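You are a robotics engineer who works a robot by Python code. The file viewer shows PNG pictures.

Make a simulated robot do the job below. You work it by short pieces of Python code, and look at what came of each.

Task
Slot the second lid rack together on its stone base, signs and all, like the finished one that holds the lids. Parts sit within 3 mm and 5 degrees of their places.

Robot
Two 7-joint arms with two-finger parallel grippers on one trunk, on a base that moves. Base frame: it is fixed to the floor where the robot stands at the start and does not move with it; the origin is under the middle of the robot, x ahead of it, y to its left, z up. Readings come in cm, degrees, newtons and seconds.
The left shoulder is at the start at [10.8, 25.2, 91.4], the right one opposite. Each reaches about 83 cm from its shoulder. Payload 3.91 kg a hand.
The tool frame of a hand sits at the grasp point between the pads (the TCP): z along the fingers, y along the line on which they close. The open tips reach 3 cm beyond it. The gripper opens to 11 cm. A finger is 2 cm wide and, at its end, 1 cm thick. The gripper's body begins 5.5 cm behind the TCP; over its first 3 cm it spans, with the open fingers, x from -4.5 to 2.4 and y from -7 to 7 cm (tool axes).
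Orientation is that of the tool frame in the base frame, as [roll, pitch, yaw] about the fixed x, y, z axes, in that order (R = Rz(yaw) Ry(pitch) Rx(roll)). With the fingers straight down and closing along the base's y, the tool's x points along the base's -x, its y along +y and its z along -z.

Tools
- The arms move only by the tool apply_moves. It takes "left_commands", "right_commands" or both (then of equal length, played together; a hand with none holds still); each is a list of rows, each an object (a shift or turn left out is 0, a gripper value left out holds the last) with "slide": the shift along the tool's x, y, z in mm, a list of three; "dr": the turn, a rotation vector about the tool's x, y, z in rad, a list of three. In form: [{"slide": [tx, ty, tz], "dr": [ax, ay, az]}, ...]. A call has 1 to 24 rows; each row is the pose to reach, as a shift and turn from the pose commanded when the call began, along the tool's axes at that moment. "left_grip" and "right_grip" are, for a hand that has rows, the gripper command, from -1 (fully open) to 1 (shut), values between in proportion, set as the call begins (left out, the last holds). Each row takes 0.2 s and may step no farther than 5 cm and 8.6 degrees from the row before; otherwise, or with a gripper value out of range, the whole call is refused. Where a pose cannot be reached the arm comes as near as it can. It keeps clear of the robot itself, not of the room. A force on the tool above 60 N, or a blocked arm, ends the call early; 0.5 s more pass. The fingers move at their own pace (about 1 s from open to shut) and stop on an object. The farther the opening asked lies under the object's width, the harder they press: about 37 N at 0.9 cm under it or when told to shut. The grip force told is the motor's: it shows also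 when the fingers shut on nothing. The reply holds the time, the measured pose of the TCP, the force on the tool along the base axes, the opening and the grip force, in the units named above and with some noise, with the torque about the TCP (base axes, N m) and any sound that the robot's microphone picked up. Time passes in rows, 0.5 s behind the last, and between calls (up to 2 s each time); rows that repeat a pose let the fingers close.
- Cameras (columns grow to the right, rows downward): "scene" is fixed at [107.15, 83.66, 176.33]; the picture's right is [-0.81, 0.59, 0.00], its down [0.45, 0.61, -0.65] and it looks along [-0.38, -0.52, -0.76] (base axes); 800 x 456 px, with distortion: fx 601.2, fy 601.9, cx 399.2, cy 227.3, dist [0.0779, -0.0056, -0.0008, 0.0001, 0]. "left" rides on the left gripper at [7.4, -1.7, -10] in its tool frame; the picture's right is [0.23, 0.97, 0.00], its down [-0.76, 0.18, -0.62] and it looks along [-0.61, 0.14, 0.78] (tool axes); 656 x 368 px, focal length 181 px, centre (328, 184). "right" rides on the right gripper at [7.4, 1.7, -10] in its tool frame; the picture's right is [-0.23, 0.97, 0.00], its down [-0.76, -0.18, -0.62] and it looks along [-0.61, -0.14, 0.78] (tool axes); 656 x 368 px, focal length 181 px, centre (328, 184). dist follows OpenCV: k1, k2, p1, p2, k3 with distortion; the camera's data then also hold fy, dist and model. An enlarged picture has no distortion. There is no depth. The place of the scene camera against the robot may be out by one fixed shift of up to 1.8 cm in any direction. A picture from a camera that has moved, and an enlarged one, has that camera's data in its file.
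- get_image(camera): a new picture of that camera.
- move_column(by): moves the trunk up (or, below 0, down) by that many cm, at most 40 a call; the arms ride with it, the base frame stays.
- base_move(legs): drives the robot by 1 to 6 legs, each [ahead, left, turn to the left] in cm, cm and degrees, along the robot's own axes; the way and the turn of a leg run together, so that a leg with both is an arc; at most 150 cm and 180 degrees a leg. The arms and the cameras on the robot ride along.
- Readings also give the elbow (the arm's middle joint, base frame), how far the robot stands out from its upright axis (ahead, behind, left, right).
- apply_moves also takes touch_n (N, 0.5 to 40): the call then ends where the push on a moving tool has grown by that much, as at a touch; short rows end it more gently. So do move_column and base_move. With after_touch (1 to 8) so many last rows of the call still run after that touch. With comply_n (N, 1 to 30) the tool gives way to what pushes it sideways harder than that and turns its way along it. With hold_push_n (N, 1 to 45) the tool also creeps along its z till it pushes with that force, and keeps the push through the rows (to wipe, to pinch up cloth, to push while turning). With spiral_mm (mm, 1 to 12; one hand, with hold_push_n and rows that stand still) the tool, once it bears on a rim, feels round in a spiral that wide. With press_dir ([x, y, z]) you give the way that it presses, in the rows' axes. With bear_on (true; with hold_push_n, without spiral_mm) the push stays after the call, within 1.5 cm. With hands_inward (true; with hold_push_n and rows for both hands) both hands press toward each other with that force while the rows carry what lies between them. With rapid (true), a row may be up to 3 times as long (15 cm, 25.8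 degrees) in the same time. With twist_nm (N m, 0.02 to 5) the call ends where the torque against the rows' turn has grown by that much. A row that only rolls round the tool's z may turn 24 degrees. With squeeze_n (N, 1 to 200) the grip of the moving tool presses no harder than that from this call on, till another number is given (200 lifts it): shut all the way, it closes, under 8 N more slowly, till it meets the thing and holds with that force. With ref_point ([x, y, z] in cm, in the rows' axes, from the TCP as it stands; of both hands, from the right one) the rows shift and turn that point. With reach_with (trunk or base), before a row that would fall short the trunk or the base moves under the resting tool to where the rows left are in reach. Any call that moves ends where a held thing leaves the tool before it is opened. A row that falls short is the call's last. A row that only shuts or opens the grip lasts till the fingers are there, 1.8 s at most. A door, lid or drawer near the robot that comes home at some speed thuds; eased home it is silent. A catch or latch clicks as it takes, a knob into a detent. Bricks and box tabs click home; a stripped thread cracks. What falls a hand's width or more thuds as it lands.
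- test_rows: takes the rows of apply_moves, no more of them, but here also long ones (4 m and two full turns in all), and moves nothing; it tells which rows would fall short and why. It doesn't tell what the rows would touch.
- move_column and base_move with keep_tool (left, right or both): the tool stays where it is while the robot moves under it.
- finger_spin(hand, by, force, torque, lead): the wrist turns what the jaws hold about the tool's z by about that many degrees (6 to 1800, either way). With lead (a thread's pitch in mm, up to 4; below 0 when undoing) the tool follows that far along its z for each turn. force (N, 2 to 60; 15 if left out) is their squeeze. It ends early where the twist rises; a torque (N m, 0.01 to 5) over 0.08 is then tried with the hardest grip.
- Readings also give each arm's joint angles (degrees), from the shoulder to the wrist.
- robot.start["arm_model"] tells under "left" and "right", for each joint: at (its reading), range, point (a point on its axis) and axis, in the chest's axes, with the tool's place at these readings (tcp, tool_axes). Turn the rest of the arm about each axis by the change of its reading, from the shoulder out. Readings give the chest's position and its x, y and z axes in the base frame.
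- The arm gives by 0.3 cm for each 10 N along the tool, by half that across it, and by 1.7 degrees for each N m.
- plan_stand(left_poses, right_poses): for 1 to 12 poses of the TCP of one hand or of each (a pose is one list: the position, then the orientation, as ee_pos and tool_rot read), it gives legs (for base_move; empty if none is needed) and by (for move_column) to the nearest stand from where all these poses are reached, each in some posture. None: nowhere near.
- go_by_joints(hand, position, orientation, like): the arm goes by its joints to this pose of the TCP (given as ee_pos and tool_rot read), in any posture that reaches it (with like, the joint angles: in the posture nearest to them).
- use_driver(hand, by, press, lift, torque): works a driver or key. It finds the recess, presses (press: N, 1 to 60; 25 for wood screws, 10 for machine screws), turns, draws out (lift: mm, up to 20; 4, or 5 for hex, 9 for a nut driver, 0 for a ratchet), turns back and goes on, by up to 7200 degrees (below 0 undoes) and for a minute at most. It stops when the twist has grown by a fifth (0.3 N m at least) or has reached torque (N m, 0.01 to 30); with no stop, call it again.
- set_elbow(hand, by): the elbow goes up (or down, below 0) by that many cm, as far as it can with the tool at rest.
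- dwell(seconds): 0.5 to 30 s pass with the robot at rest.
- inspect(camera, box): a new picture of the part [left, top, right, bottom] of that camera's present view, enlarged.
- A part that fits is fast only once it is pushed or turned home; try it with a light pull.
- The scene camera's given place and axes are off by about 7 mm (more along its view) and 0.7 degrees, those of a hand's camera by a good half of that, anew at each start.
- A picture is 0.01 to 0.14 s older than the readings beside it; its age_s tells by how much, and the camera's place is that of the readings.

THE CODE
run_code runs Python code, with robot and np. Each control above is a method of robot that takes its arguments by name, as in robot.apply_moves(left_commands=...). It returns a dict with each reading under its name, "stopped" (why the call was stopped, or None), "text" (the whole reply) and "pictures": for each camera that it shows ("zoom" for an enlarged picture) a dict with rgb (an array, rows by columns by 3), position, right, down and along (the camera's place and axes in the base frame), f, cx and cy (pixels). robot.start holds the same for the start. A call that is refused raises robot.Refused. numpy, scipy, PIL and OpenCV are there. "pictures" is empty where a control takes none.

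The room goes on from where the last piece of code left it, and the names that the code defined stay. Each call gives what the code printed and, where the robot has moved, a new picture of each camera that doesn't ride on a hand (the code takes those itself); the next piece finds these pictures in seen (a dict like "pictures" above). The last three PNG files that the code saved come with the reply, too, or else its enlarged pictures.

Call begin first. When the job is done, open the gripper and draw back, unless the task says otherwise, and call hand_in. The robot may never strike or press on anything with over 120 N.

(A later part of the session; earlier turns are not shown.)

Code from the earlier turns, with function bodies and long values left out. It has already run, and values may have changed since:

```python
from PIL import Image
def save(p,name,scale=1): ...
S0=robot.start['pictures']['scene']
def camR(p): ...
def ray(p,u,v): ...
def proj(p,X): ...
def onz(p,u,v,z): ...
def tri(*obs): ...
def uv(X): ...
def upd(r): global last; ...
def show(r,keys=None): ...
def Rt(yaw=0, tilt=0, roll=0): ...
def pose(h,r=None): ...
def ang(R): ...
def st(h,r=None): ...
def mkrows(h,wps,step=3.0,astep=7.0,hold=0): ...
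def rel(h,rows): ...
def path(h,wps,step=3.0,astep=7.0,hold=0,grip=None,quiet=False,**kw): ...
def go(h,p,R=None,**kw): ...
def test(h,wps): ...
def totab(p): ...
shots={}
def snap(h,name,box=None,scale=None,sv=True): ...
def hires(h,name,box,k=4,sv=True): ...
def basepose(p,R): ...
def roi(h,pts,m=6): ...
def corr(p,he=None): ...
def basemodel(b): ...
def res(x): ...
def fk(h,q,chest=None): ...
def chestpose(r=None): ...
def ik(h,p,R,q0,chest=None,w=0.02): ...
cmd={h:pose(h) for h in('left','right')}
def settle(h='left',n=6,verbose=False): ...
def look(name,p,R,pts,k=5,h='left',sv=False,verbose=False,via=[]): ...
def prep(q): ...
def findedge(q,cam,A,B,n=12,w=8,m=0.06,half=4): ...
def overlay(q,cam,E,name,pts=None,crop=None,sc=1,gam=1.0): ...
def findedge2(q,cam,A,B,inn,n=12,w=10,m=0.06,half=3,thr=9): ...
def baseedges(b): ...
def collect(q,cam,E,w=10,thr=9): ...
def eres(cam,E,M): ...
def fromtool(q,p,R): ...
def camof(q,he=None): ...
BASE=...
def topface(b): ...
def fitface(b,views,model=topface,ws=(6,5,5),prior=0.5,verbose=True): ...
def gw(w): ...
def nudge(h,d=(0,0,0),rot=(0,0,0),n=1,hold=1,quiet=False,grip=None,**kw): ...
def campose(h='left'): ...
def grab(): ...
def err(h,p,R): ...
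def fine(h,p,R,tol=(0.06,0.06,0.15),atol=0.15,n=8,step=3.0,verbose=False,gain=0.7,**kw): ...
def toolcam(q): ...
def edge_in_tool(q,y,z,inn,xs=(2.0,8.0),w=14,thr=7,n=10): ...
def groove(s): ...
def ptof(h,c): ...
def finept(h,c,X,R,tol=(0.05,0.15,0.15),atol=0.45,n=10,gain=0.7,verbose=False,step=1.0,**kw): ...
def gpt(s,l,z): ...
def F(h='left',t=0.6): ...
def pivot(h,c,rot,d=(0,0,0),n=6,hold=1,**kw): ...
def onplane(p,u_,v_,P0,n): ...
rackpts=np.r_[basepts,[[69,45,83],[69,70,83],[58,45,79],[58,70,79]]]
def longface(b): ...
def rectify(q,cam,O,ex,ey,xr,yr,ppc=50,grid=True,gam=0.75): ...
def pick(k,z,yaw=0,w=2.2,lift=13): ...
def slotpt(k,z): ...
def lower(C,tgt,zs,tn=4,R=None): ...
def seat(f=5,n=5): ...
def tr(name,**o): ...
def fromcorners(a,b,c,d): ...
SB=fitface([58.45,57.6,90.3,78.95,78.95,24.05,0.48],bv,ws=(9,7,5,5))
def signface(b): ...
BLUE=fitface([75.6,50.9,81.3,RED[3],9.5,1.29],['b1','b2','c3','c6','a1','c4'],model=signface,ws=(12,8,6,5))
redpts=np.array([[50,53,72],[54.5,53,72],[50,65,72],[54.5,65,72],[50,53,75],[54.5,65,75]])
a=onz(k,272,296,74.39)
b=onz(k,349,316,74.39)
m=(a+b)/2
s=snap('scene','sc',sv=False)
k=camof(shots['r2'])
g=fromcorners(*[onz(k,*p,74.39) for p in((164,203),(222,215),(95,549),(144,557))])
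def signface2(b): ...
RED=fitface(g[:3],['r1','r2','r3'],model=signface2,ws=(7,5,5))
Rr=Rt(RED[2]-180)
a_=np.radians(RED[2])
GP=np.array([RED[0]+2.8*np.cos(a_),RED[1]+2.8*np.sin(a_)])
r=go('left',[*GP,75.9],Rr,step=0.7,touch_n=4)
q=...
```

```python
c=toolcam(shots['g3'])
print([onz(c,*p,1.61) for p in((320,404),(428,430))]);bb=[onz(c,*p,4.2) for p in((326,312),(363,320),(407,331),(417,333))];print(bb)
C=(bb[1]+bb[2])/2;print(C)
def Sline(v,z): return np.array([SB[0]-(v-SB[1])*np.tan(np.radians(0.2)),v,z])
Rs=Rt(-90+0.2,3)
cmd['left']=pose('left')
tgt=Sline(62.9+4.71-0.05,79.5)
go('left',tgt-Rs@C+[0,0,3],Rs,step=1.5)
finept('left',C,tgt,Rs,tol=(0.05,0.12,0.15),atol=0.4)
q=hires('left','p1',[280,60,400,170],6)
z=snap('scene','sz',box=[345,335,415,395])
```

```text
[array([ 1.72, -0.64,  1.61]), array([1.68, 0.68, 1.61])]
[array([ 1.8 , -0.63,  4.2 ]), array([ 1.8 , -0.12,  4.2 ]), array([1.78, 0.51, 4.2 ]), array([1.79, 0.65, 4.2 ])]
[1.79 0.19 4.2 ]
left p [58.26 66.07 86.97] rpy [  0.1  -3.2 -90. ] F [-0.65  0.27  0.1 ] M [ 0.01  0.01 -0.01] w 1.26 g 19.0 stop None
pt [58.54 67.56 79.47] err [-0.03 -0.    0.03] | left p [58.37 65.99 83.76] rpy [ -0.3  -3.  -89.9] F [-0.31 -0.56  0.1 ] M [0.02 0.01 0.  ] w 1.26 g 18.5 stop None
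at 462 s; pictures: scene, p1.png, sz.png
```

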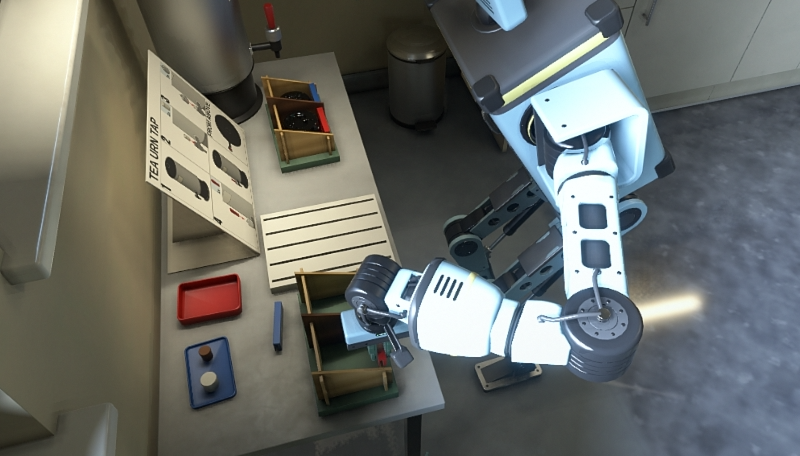

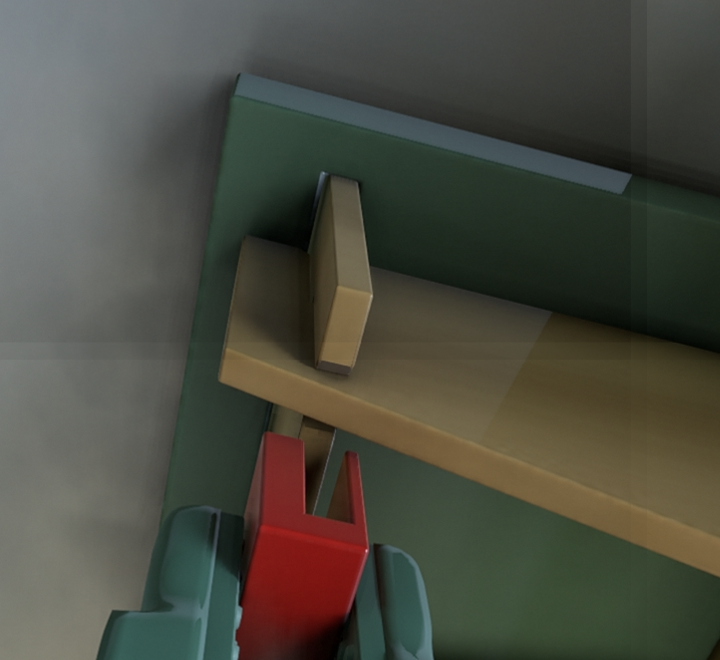

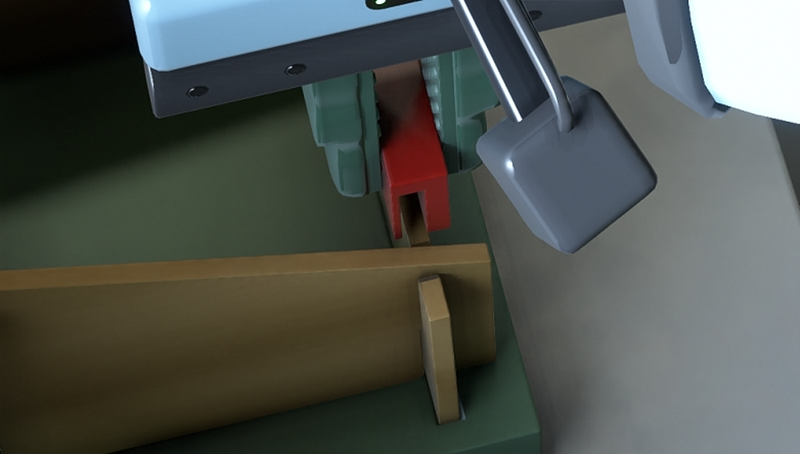

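```python
c=camof(shots['p1']);zc=ptof('left',C)[2]
print('S',[onz(c,*p,79.0) for p in((337,287),(372,294),(320,361),(350,367),(301,427),(333,433))])
print('slot',[onz(c,*p,zc) for p in((303,440),(346,451))])
print('E1 top',[onz(c,*p,78.85) for p in((224,347),(219,380))])
print(ptof('left',C+[-9.43,0,0]))
save(dict(rgb=shots['p1']['rgb'][330:530,240:400]),'o.png',5)
```

```text
S [array([58.22, 69.49, 79.  ]), array([58.68, 69.51, 79.  ]), array([58.24, 68.5 , 79.  ]), array([58.65, 68.52, 79.  ]), array([58.21, 67.53, 79.  ]), array([58.66, 67.55, 79.  ])]
slot [array([58.23, 67.57, 79.47]), array([58.84, 67.55, 79.47])]
E1 top [array([56.95, 68.33, 78.85]), array([56.97, 67.87, 78.85])]
[58.56 58.14 79.96]
at 462 s; pictures: o.png
```

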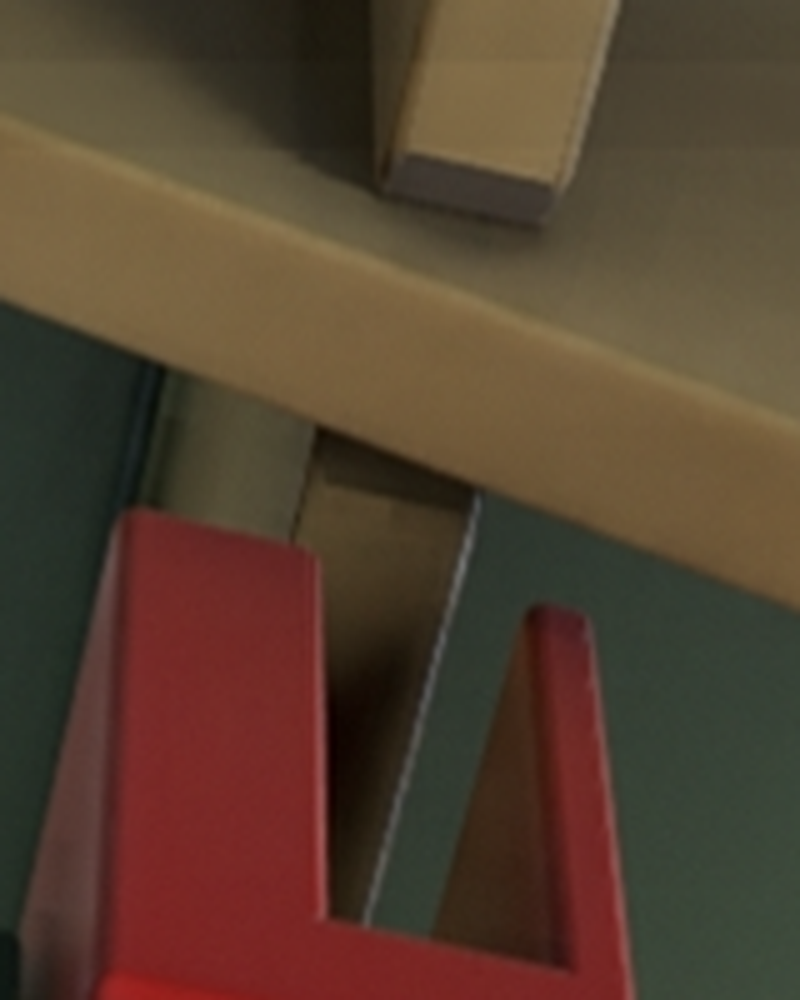

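```python
def Soff(C,v0,v1,box=[280,80,389,141],u0=58.47):
    q=snap('left','so',box=box,sv=False);q['tool']=pose('left');c=camof(q);us=[]
    for s_ in(-1,1):
        A=np.array([u0+s_*0.24,v0,79.0]);B=np.array([u0+s_*0.24,v1,79.0])
        e=findedge2(q,c,A,B,np.array([-s_,0,0.]),n=7,w=12,thr=7)
        us.append(np.median([onz(c,*x[1],79.0)[0] for x in e]) if e else np.nan)
    X=ptof('left',C);print('S edges',np.array(us),'slot',X,'off %.3f'%(X[0]-np.mean(us)))
    return X[0]-np.mean(us),us[1]-us[0]
o,w=Soff(C,68.6,69.4)
for i in range(8):
    if abs(o)<0.035 and 0.38<w<0.56: break
    X=ptof('left',C)
    nudge('left',(-0.8*o,np.clip(0.5*(67.56-X[1]),-.05,.05),np.clip(0.5*(79.3-X[2]),-.1,.1)),quiet=True)
    o,w=Soff(C,68.6,69.4)
st('left');save(shots['so'],'o.png',2)
```

```text
S edges [58.23 58.66] slot [58.54 67.56 79.47] off 0.093
S edges [58.2  58.65] slot [58.52 67.59 79.19] off 0.091
S edges [58.26 58.71] slot [58.46 67.57 79.36] off -0.030
left p [58.29 65.99 83.65] rpy [ -0.3  -2.9 -89.9] F [-0.63 -0.05  0.  ] M [-0.01 -0.03  0.01] w 1.26 g 18.4 stop None
at 463 s; pictures: scene, o.png
```

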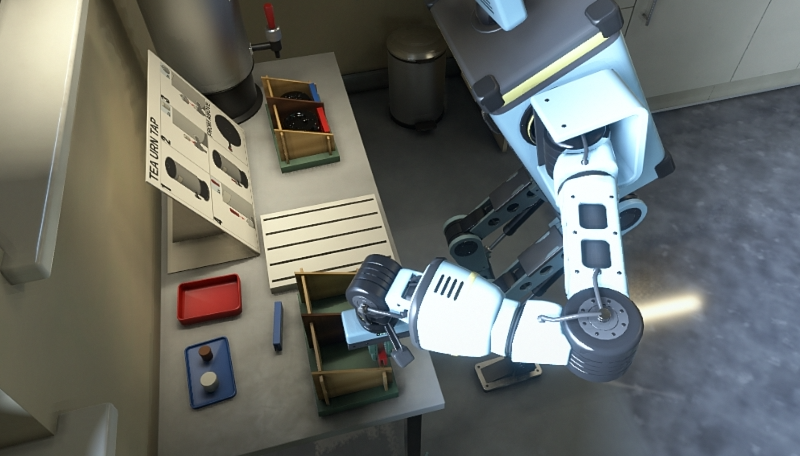

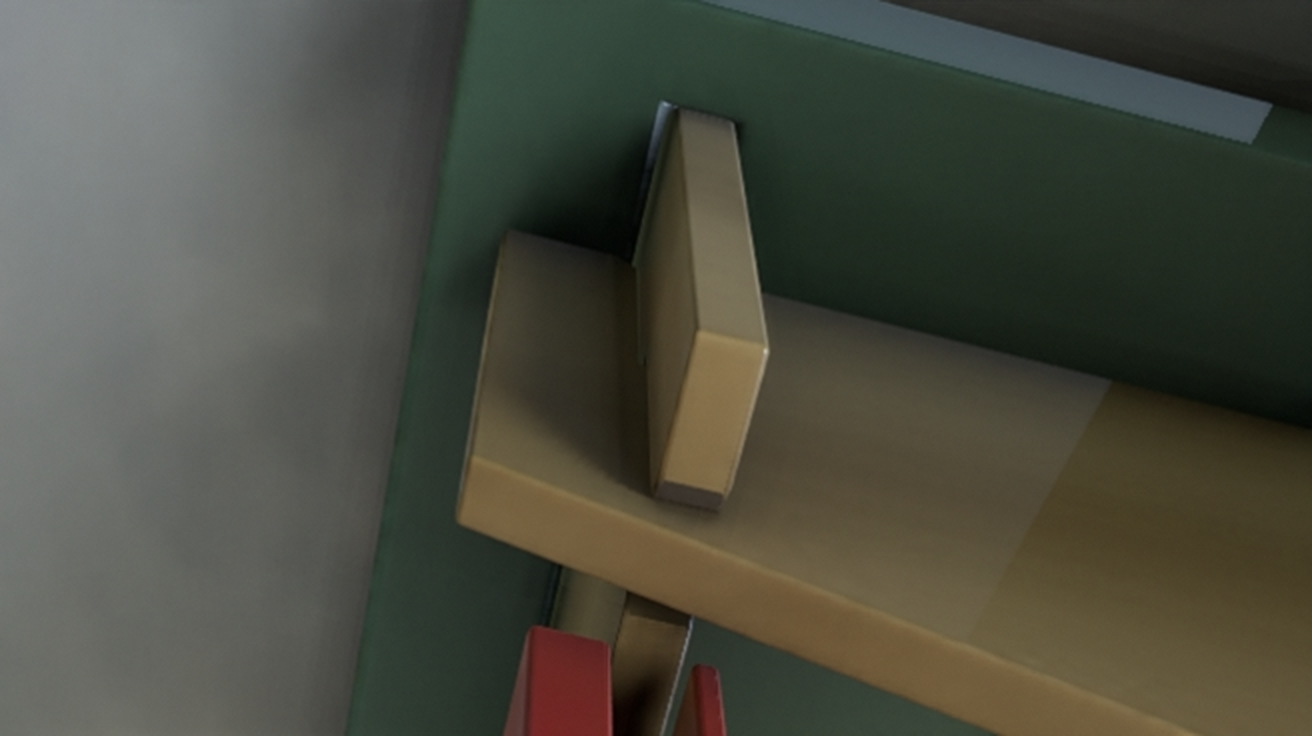

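```python
r=nudge('left',(0,0,-1.1),n=10,hold=2,touch_n=2.5)
print(ptof('left',C))
o,w=Soff(C,68.6,69.4,box=[280,90,389,151]);save(shots['so'],'o.png',1.5)
z=snap('scene','sz',box=[345,335,415,395])
```

```text
left p [58.37 65.88 82.63] rpy [ -0.3  -2.9 -89.6] F [ 0.02 -0.32  0.7 ] M [0.02 0.01 0.16] w 1.26 g 18.4 stop None
[58.53 67.46 78.34]
S edges [58.27 58.73] slot [58.53 67.46 78.34] off 0.028
at 465 s; pictures: scene, o.png, sz.png
```

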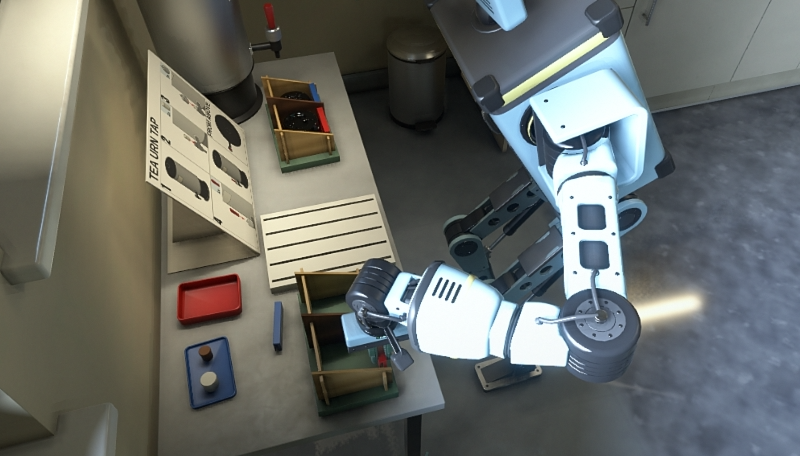

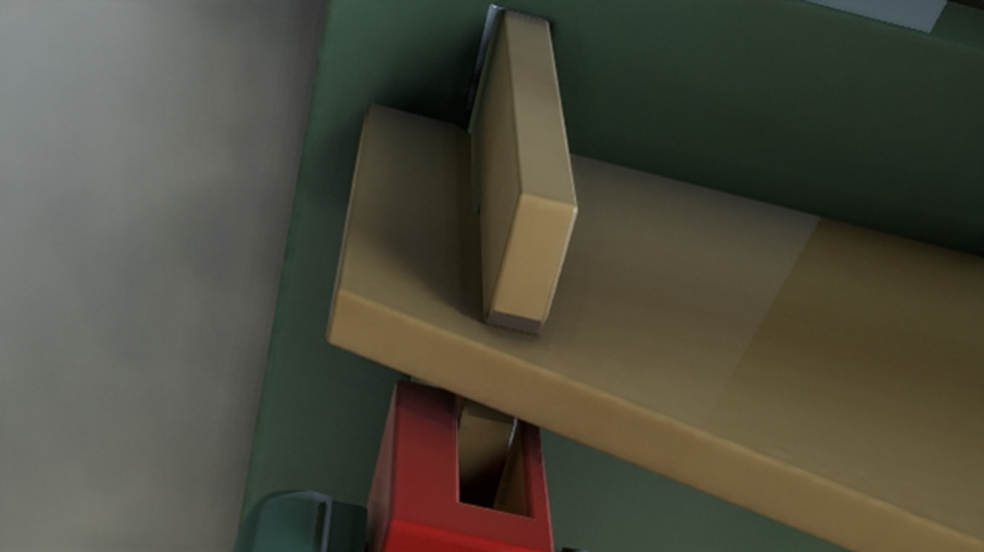

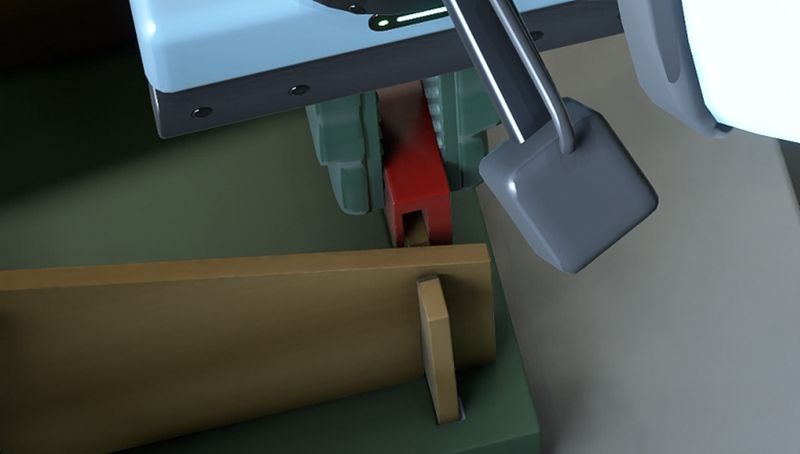

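```python
pivot('left',C,(2.9,0,0.5),d=(0,0.12,0),n=8,touch_n=4)
r=nudge('left',(0,0,-1.6),n=12,hold=2,touch_n=4)
print(ptof('left',C));F()
q=hires('left','p1',[280,70,400,180],6)
```

```text
[58.4  67.62 78.34] | left p [58.22 65.82 82.54] rpy [  0.1   0.1 -89.4] F [-0.37 -0.15 -0.5 ] M [0.01 0.02 0.03] w 1.26 g 19.0 stop None
left p [58.38 65.66 81.09] rpy [  0.    0.  -89.4] F [-0.41 -0.06  2.6 ] M [ 0.    0.04 -0.01] w 1.26 g 18.7 stop None
[58.56 67.45 76.89]
left p [58.38 65.66 81.09] rpy [  0.    0.  -89.4] F [-1.49  0.46  1.6 ] M [-0.02  0.02  0.  ] w 1.26 g 18.8 stop None
at 471 s; pictures: scene, p1.png
```

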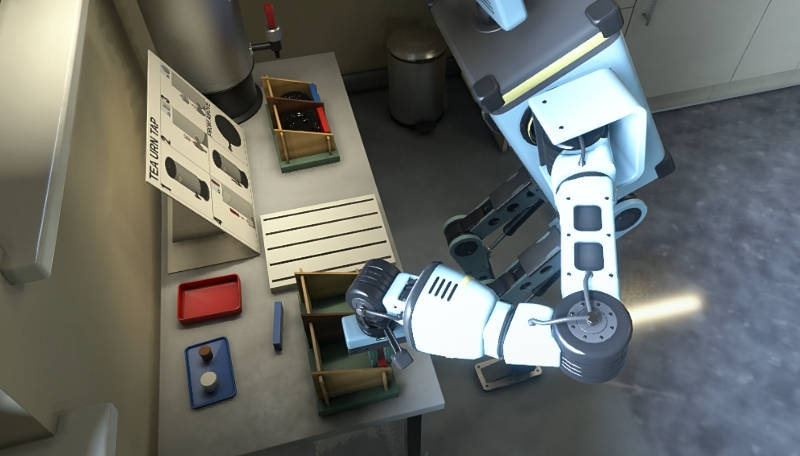

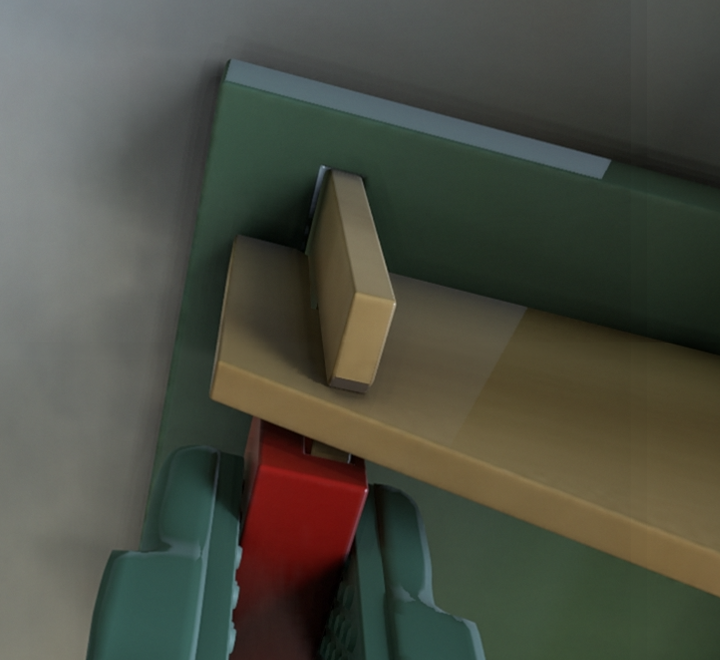

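```python
c=camof(shots['p1'])
print('sign top',[onz(c,*p,79.5) for p in((260,462),(367,488))],'E1',[onz(c,*p,78.85) for p in((217,362),(210,399))],'S end',[onz(c,*p,79.0) for p in((356,293),(396,302))],'base',onz(c,224,81,73.8),basemodel(BASE)['FL'])
```

```text
sign top [array([57.71, 67.41, 79.5 ]), array([59.02, 67.38, 79.5 ])] E1 [array([57.  , 68.22, 78.85]), array([57.01, 67.75, 78.85])] S end [array([58.34, 69.41, 79.  ]), array([58.8 , 69.42, 79.  ])] base [56.44 70.23 73.8 ] [56.45 70.4  73.79]
at 471 s; pictures: none, as the robot has not moved
```

```python
seat(4,3)
nudge('left',(0,0,0.1),hold=5,grip=gw(2.8))
nudge('left',(0,0,14),n=7)
nudge('left',(0,0,2),hold=4,grip=-1.0,squeeze_n=200)
look('d1',[56,62,94],Rt(-60),rackpts,5,sv=True)
bluepts=np.array([[73,44,72],[79,44,72],[73,58,72],[79,58,72],[73,44,75],[79,58,75]])
look('e1',[76,56,94],Rt(-100),bluepts,6,via=[([66,58,96],Rt(-90))])
look('e2',[76,51,93],Rt(-179),bluepts,6)
def signface2(b): return topface([b[0],b[1],b[2],74.39,74.39,9.43,1.28])
BLUE=fitface(BLUE[:3],['e1','e2'],model=signface2,ws=(9,6,5))
overlay(shots['e2'],camof(shots['e2']),signface2(BLUE),'e2.png')
```

```text
left p [58.27 65.85 81.17] rpy [  0.2   0.  -89.4] F [0.61 0.36 6.4 ] M [-0.06 -0.02  0.02] w 1.26 g 18.8 stop None
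left p [58.41 65.79 80.98] rpy [  0.2   0.  -89.4] F [-0.71  0.14  0.8 ] M [-0.02 -0.01  0.01] w 2.79 g 0.1 stop None
left p [58.36 65.69 95.04] rpy [  0.2   0.  -89.4] F [ 0.48 -0.88 -0.7 ] M [-0.03 -0.02  0.02] w 2.79 g 0.1 stop None
left p [58.41 65.79 96.88] rpy [  0.    0.  -89.4] F [ 0.6 -0.4 -0.5] M [-0.01 -0.01  0.02] w 11.0 g 0.1 stop None
d1 [55.98 61.92 94.07] [  0.1   0.1 -60. ] camoff [ 7.37 -1.77 -9.96]
e1 [75.96 56.17 94.25] [  -0.1    0.2 -100.1] camoff [ 7.25 -1.62 -9.93]
e2 [76.02 50.91 93.13] [  -0.3    0.1 -178.8] camoff [  7.27  -1.68 -10.16]
[75.87 50.92 82.03] [20, 35] 0.4
at 488 s; pictures: scene, d1.png, e2.png
```

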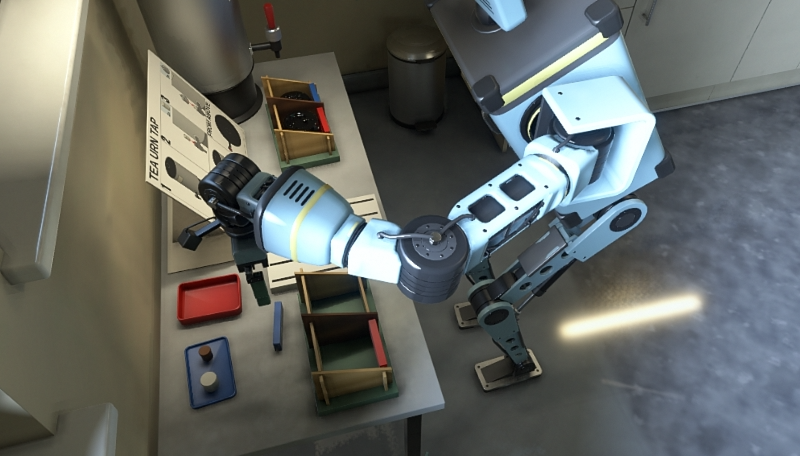

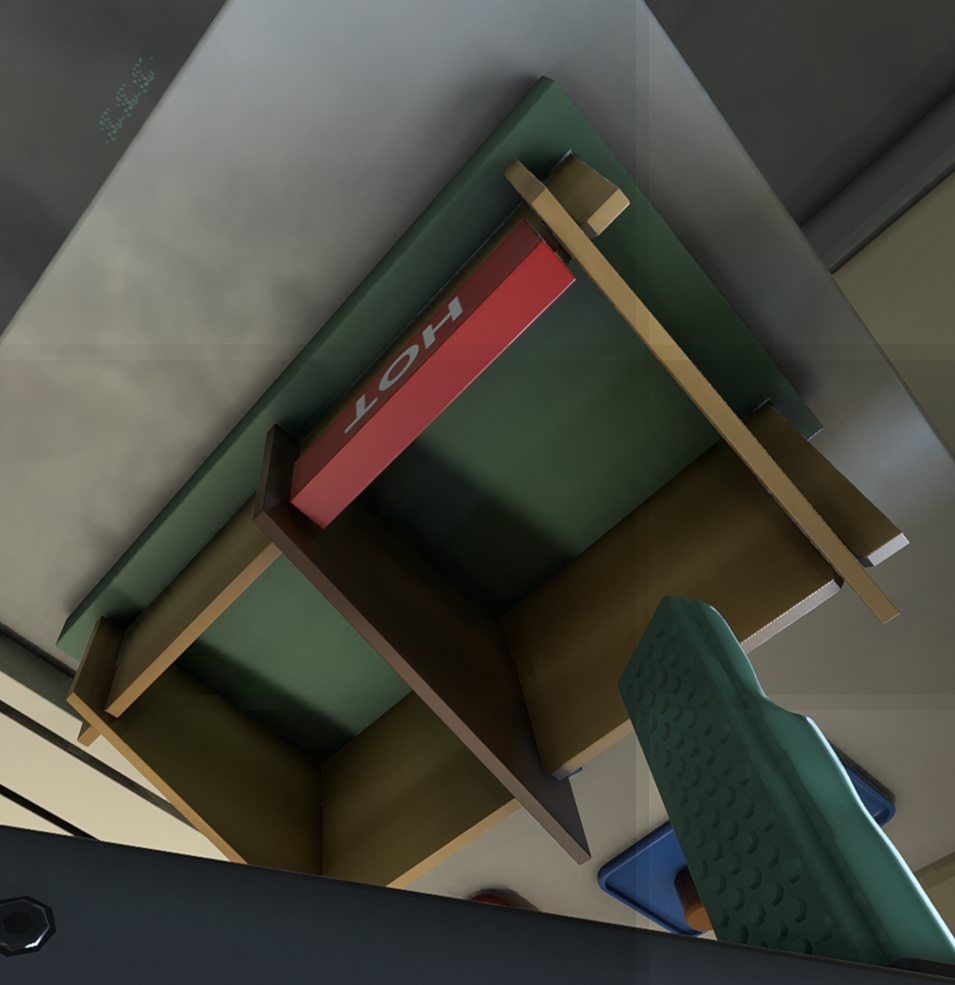

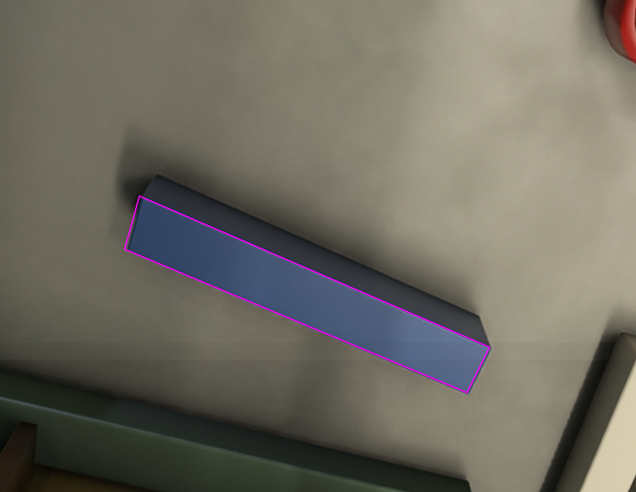

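```python
Rb=Rt(BLUE[2]-90-180,14)
Pb=np.array([BLUE[0]-0.03,BLUE[1]-0.03,73.55])-Rb@np.array([0,0,2.05]);print(Pb)
cmd['left']=pose('left')
test('left',[(Pb+[0,0,14],Rb),(Pb,Rb),(Pb+[0,0,18],Rb),([60,34,94],Rt(-180,14)),([60,34,77.5],Rt(-180,14))])
q,e,m=ik('left',Pb,Rb,np.array(last['left_joint angles']),w=0.001);P_,R_,pts=fk('left',q);print(q,e,m,pts[3],pts[5])
for X in([70.5,57.7,85.4],[70.5,47.1,83.8],[70.5,68.2,83.8]):
    X=np.array(X);a,b=pts[3],pts[5];t=np.clip((X-a)@(b-a)/((b-a)@(b-a)),0,1);print(np.linalg.norm(X-a-t*(b-a)),'in tool',Rb.T@(X-Pb))
go('left',Pb+[0,0,14],Rb,step=2)
fine('left',Pb+[0,0,6],Rb,tol=(0.15,0.12,0.3),atol=0.5,step=1.2,touch_n=5)
q=hires('left','g1',[200,60,460,230],4)
overlay(q,camof(q),signface2(BLUE),'g1.png')
z=snap('scene','sz',box=[180,220,380,380])
```

```text
[76.33 50.82 75.54]
every row is in reach
[ 109.32   21.4   -93.37   48.54   91.33  -90.1  -160.95] 2.0803006759433942e-05 11.049512319330688 [ 53.    61.35 101.11] [80.88 50.19 93.97]
11.638463784164422 in tool [-8.91 -6.01 -7.94]
13.633610838327868 in tool [-7.1   4.49 -6.74]
18.77256703329515 in tool [ -9.94 -16.41  -6.04]
left p [76.3  50.86 89.41] rpy [  0.3 -14.2 171.9] F [-0.08  0.18  0.  ] M [ 0.01  0.02 -0.01] w 11.0 g 0.1 stop None
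left p [76.38 50.84 81.65] rpy [  0.2 -14.1 171.9] F [-0.5 -0.1 -0.3] M [ 0.01 -0.03  0.  ] w 11.0 g 0.0 stop None
at 492 s; pictures: scene, g1.png, sz.png
```

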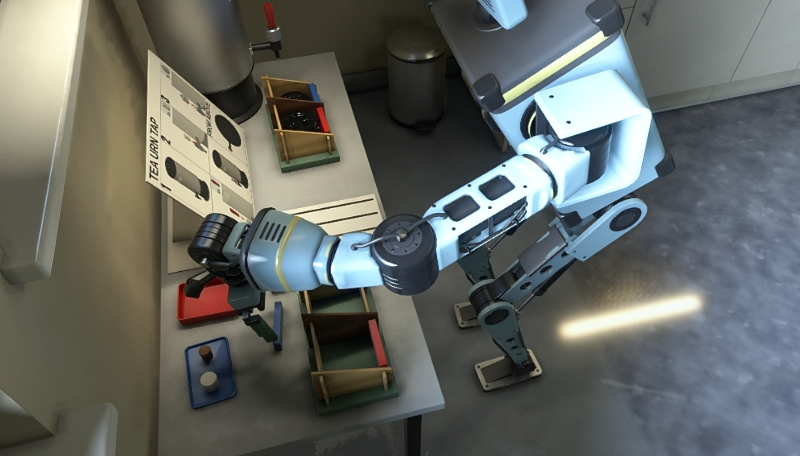

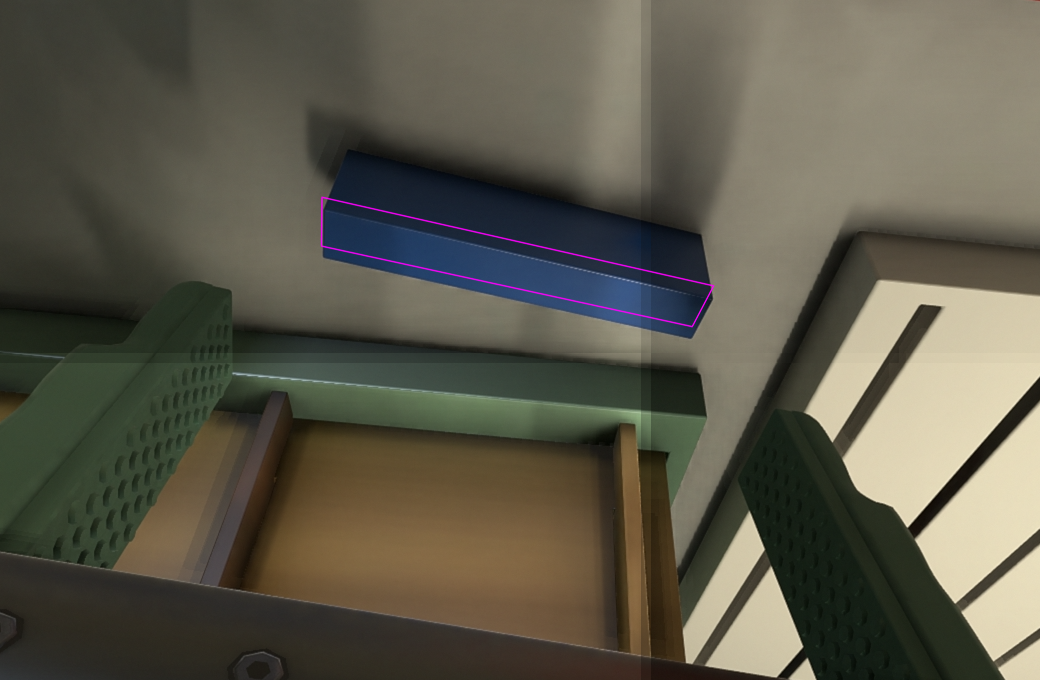

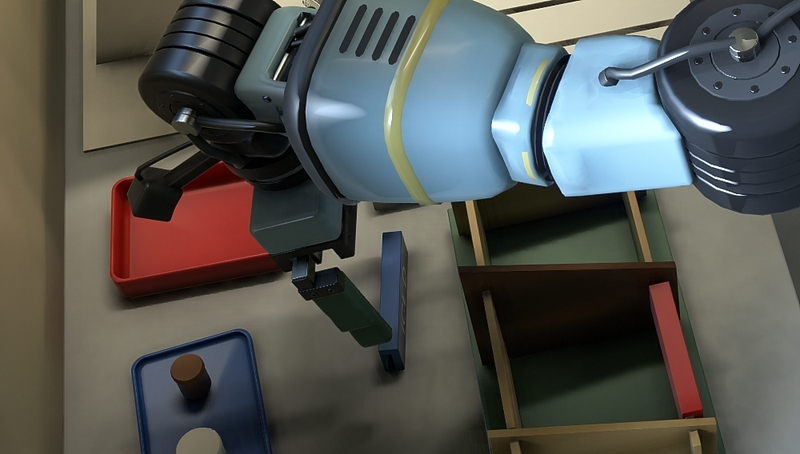

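```python
Pb2=Pb+[-0.2,0.02,0.1]
cmd['left']=pose('left')
r=go('left',Pb2+[0,0,2.6],Rb,step=0.7,touch_n=4)
q=hires('left','g1',[200,80,460,230],3)
if not r['stopped']:
    fine('left',Pb2+[0,0,2.6],Rb,tol=(0.15,0.15,0.3),atol=0.5)
    r=go('left',Pb2,Rb,step=0.4,touch_n=3)
q=hires('left','g2',[200,80,460,230],3)
```

```text
left p [76.13 50.92 78.27] rpy [ -0.3 -14.  172. ] F [-0.35  0.83  0.4 ] M [ 0.   -0.01 -0.01] w 11.0 g 0.0 stop None
left p [76.13 50.92 78.27] rpy [ -0.3 -14.  172. ] F [-0.35  0.83  0.4 ] M [ 0.   -0.01 -0.01] w 11.0 g 0.0 stop None
left p [76.25 50.81 75.73] rpy [ -0.2 -13.9 172. ] F [-0.29 -0.34  0.4 ] M [0.   0.   0.01] w 11.0 g 0.2 stop None
at 496 s; pictures: scene, g1.png, g2.png
```

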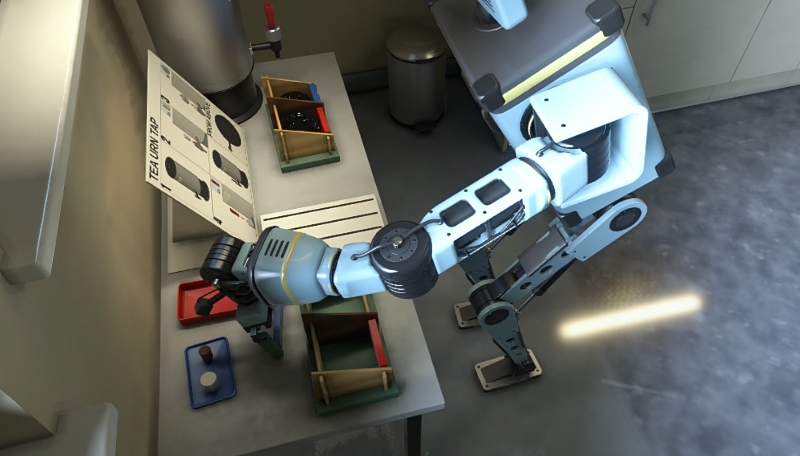

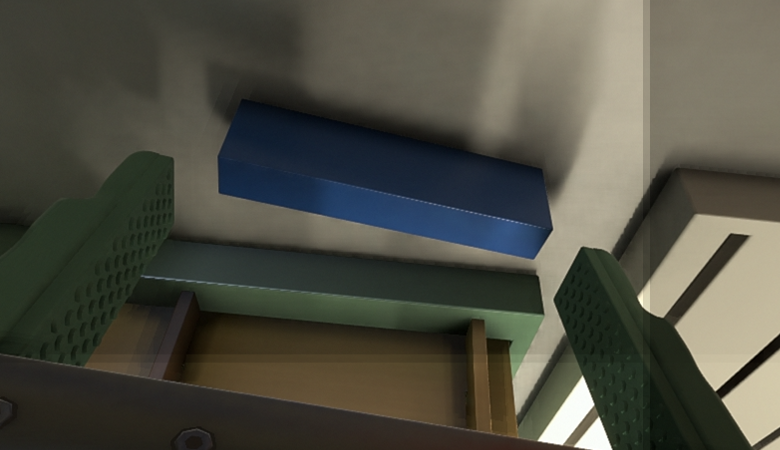

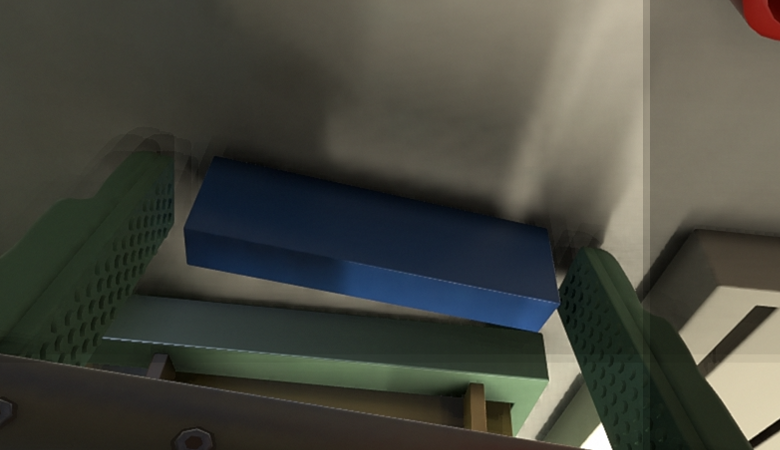

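```python
nudge('left',hold=7,grip=1.0,squeeze_n=15)
G=pose('left')
hires('left','g2',[200,80,460,230],3)
nudge('left',(0,0,1.5),n=4,hold=0)
hires('left','g3',[200,80,460,230],3)
```

```text
left p [76.25 50.83 75.74] rpy [  0.1 -14.  172. ] F [ 0.47  0.95 -0.2 ] M [ 0.06 -0.03 -0.02] w 9.37 g 14.0 stop None
left p [76.08 50.78 77.03] rpy [  0.2 -14.  172. ] F [ 0.15 -1.13 -0.3 ] M [-0.01 -0.02 -0.03] w 9.37 g 13.6 stop None
at 500 s; pictures: scene, g2.png, g3.png
```

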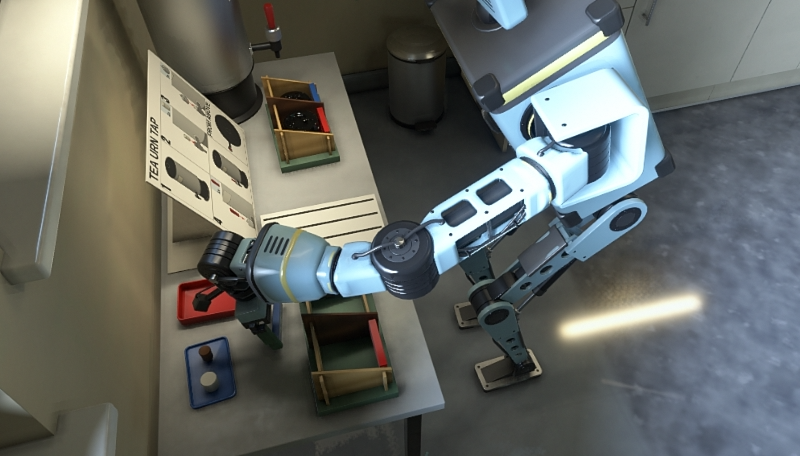

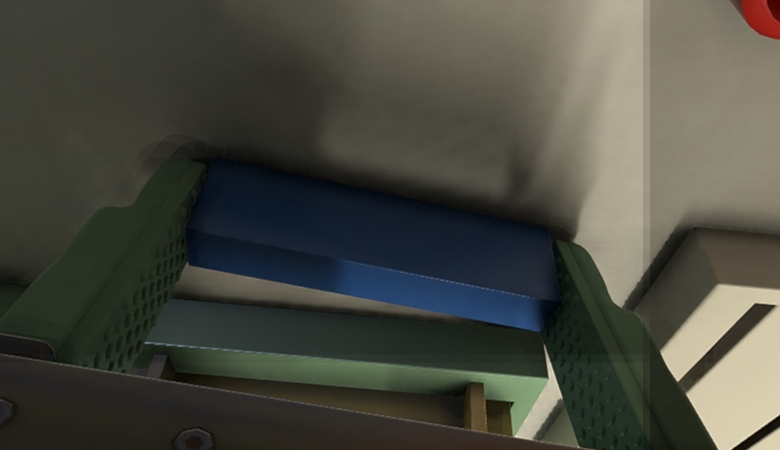

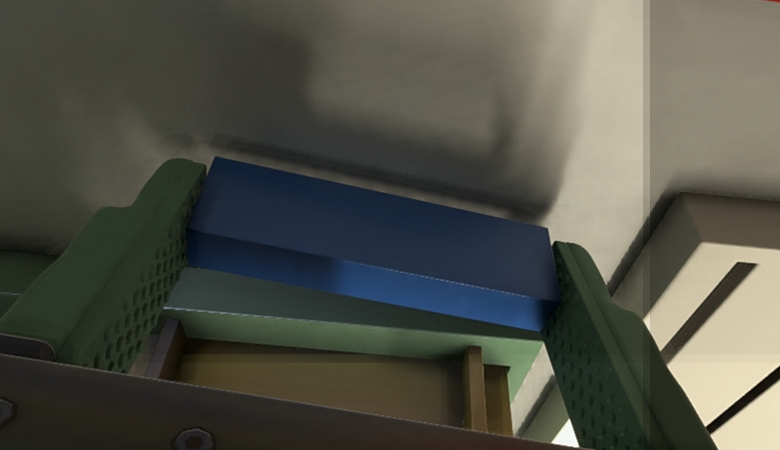

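```python
cmd['left']=pose('left')
Rb2=Rt(-180,14)
path('left',[([76.3,50.8,94],Rb),([64,47,94],Rb2),([61,33,93],Rb2),([61,32,80],Rb2)],step=2)
fine('left',[61,32,79],Rb2,tol=(0.3,0.3,0.2),atol=0.4)
r=nudge('left',(0,0,-1.8),n=14,hold=1,touch_n=2.5)
F()
hires('left','g3',[200,80,460,230],3)
```

```text
left p [61.04 32.28 80.05] rpy [   0.   -13.7 -179.8] F [ 0.02 -0.32 -1.1 ] M [-0.    0.01 -0.01] w 9.37 g 14.0 stop None
left p [60.98 31.74 79.  ] rpy [   0.   -13.7 -179.8] F [0.37 0.15 0.6 ] M [-0.01  0.01 -0.01] w 9.37 g 14.3 stop None
left p [61.08 31.7  77.87] rpy [   0.   -14.  -179.9] F [-0.72  0.68  0.  ] M [-0.01  0.01 -0.01] w 9.37 g 13.4 stop stopped in row 10 (left hand): the force on the tool changed by as much as was asked; the commanded pose now lies on the row's line, as far along as the tool got
left p [61.08 31.7  77.87] rpy [  0. -14. 180.] F [-0.09 -0.04  0.7 ] M [-0.02 -0.04 -0.03] w 9.37 g 14.0 stop None
at 511 s; pictures: scene, g3.png
```

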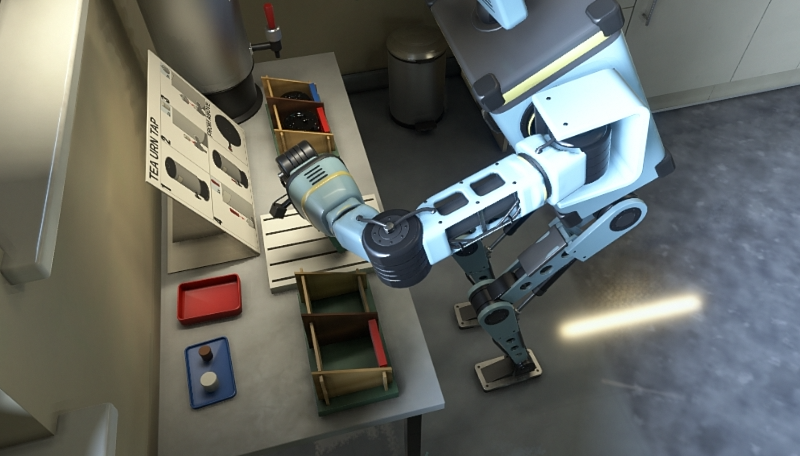

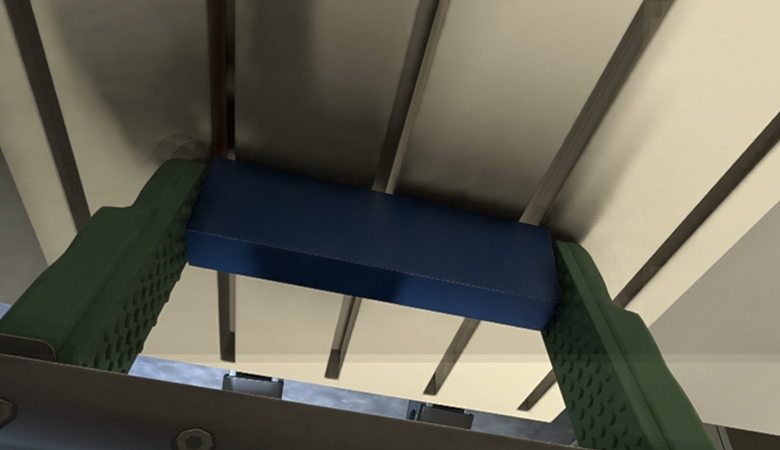

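```python
nudge('left',hold=4,grip=-1.0)
nudge('left',(0,0,3),n=5,hold=0)
nudge('left',(0,0,8),n=4,hold=0)
bluepts=np.array([[58,25,74],[63,25,74],[58,38,74],[63,38,74],[58,25,77],[63,38,77]])
look('e1',[60,32,89],Rt(-179),bluepts,6)
look('e2',[60.5,35,89],Rt(-90),bluepts,6)
def signface3(b): return topface([b[0],b[1],b[2],76.5,76.5,9.43,1.28])
BLUE2=fitface([60.4,31.7,90],['e1','e2'],model=signface3,ws=(14,8,5))
for n in('e1','e2'): overlay(shots[n],camof(shots[n]),signface3(BLUE2),n+'.png')
```

```text
left p [61.08 31.7  77.87] rpy [  0. -14. 180.] F [-0.07 -0.35 -0.3 ] M [-0.02  0.   -0.02] w 10.99 g 0.0 stop None
left p [61.04 31.71 80.89] rpy [  0. -14. 180.] F [0.72 0.08 0.3 ] M [-0.   -0.02 -0.02] w 10.99 g 0.0 stop None
left p [61.03 31.64 89.02] rpy [   0.   -13.9 -179.9] F [-0.09 -0.04  0.2 ] M [-0.01  0.02  0.01] w 10.99 g 0.1 stop None
e1 [59.98 32.   89.  ] [   0.    -0.2 -179.4] camoff [ 7.29 -1.73 -9.98]
e2 [60.47 34.98 88.95] [ -0.   -0.1 -90.4] camoff [ 7.37 -1.8  -9.95]
[60.6  31.68 89.62] [38, 38] 1.91
at 521 s; pictures: scene, e1.png, e2.png
```

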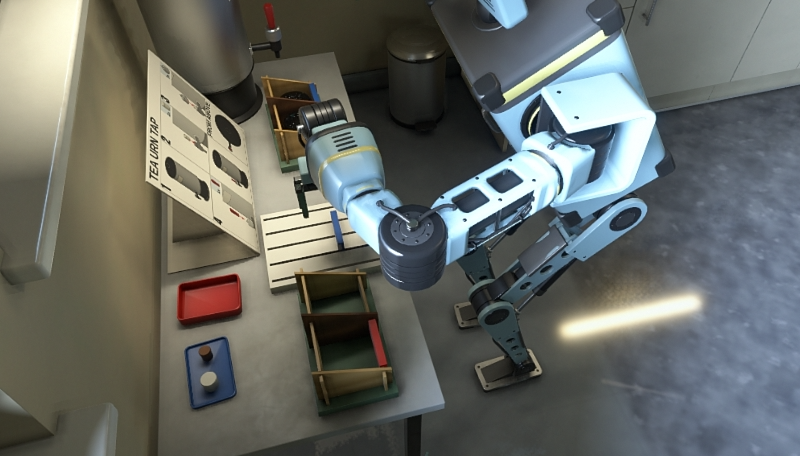

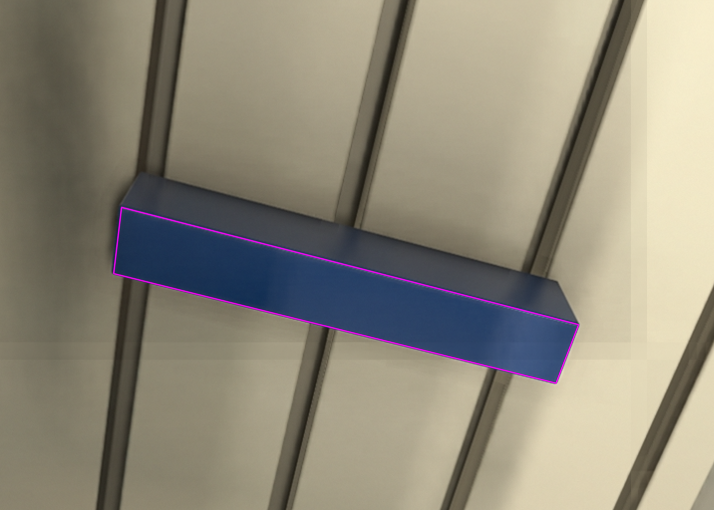

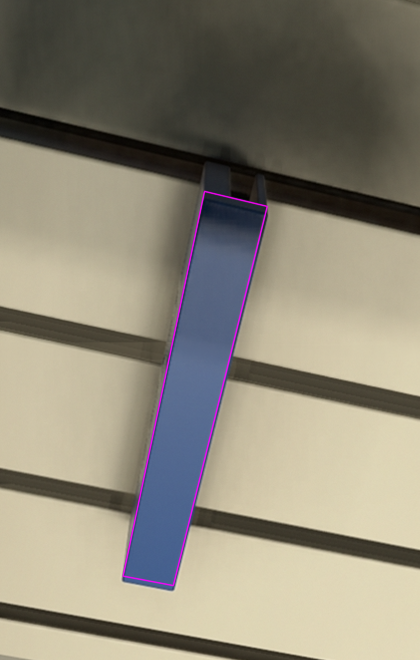

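```python
Rr=Rt(BLUE2[2]);a_=np.radians(BLUE2[2]);GP=np.array([BLUE2[0]-2.6*np.cos(a_),BLUE2[1]-0.05-2.6*np.sin(a_)]);print(GP)
cmd['left']=pose('left')
test('left',[([60.5,32,89],Rt(0)),([*GP,88],Rr),([*GP,78],Rr),([*GP,90],Rr),([58.7,49.5,90],Rt(90.2,3)),([58.7,49.5,81],Rt(90.2))])
for p in([*GP,78],[58.7,49.5,81]):
    print(ik('left',np.array(p),Rr,np.array([120,20,-85,100,90,-90,160.]),w=0.001))
```

```text
[60.58 29.03]
left hand would fall short: row 2, 3, 4, 5, 6 (row 2: joint 7 at its end (1 is at the shoulder); short by 0.2 cm and 14.0 degrees; another posture of the arm reaches the last pose; with reach_with the robot looks for a place from which the rows are in reach)
(array([ 98.03,  16.6 , -81.88,  98.34,  68.38, -94.22, 168.67]), np.float64(6.456949855448448e-06), np.float64(3.330074643267153))
(array([107.77,  52.09, -89.18, 118.5 ,  78.23, -85.44, 156.14]), np.float64(4.367647662783896e-06), np.float64(15.85990129246241))
at 521 s; pictures: scene
```

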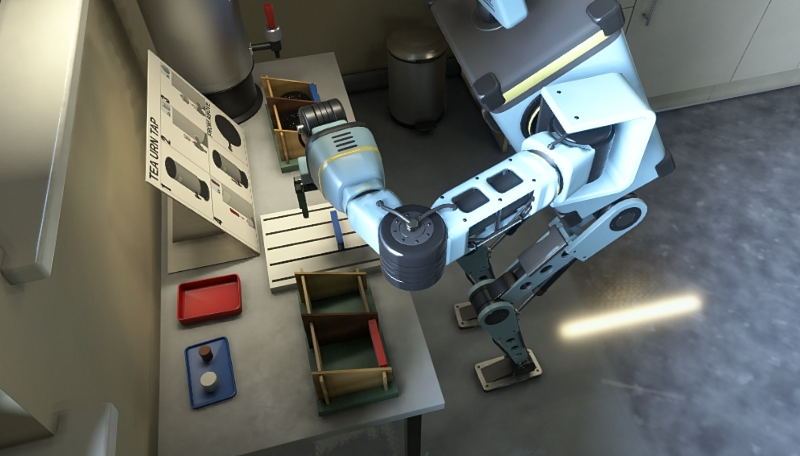

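```python
print(last['left_joint angles'],uv(np.array(last['left_elbow'])))
for dv in(0,10,15,20):
    print(dv,end=' ');test('left',[([60.5,35+dv,89],Rt(-90)),([60.5,32+dv,89],Rt(0)),([GP[0],GP[1]+dv,88],Rr),([GP[0],GP[1]+dv,78],Rr),([GP[0],GP[1]+dv,90],Rr),([58.7,49.5+dv,90],Rt(90.2,3)),([58.7,49.5+dv,81],Rt(90.2))])
```

```text
[119.0, 27.8, -88.1, 108.7, 88.6, -91.4, -9.7] [ 52.54  65.08 107.1 ]
0 left hand would fall short: row 3, 4, 5, 6, 7 (row 3: joint 7 at its end (1 is at the shoulder); short by 0.2 cm and 14.0 degrees; another posture of the arm reaches the last pose; with reach_with the robot looks for a place from which the rows are in reach)
10 left hand would fall short: row 3, 4, 5, 6, 7 (row 3: joint 7 at its end (1 is at the shoulder); short by 0.3 cm and 21.0 degrees; another posture of the arm reaches the last pose; with reach_with the robot looks for a place from which the rows are in reach)
15 left hand would fall short: row 3, 4, 5, 6, 7 (row 3: joint 7 at its end (1 is at the shoulder); short by 0.5 cm and 26.0 degrees; another posture of the arm reaches the last pose; with reach_with the robot looks for a place from which the rows are in reach)
20 left hand would fall short: row 3, 4, 5, 6, 7 (row 3: joint 7 at its end (1 is at the shoulder); short by 0.4 cm and 32.0 degrees; another posture of the arm reaches the last pose; with reach_with the robot looks for a place from which the rows are in reach)
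at 521 s; pictures: scene
```

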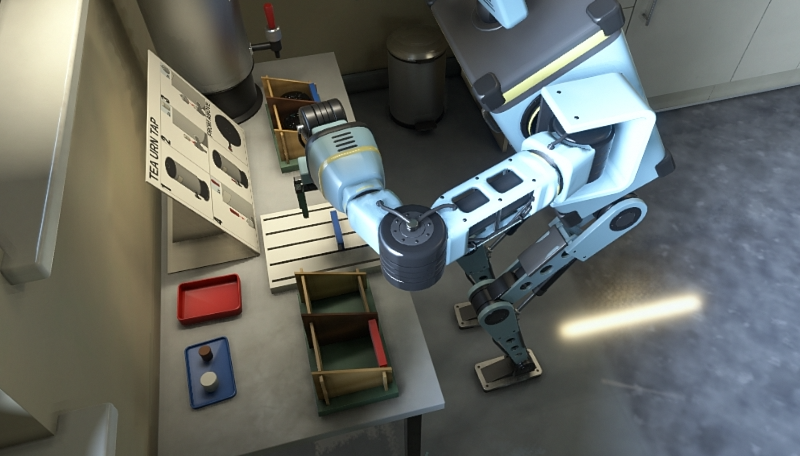

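```python
cmd['left']=pose('left')
go('left',[60.5,32,89],Rt(0),grip=gw(3.0))
test('left',[([*GP,88],Rr),([*GP,78],Rr),([*GP,90],Rr),([58.7,49.5,90],Rt(90.2,3)),([58.7,49.5,81],Rt(90.2))])
print(last['left_joint angles'])
```

```text
left p [60.54 32.11 88.85] rpy [0.2 0.1 0.3] F [ 0.43 -0.25  0.6 ] M [0.01 0.01 0.  ] w 4.94 g 0.4 stop None
every row is in reach
[119.3, 22.4, -88.2, 105.1, 88.7, -91.7, 82.7]
at 525 s; pictures: scene
```

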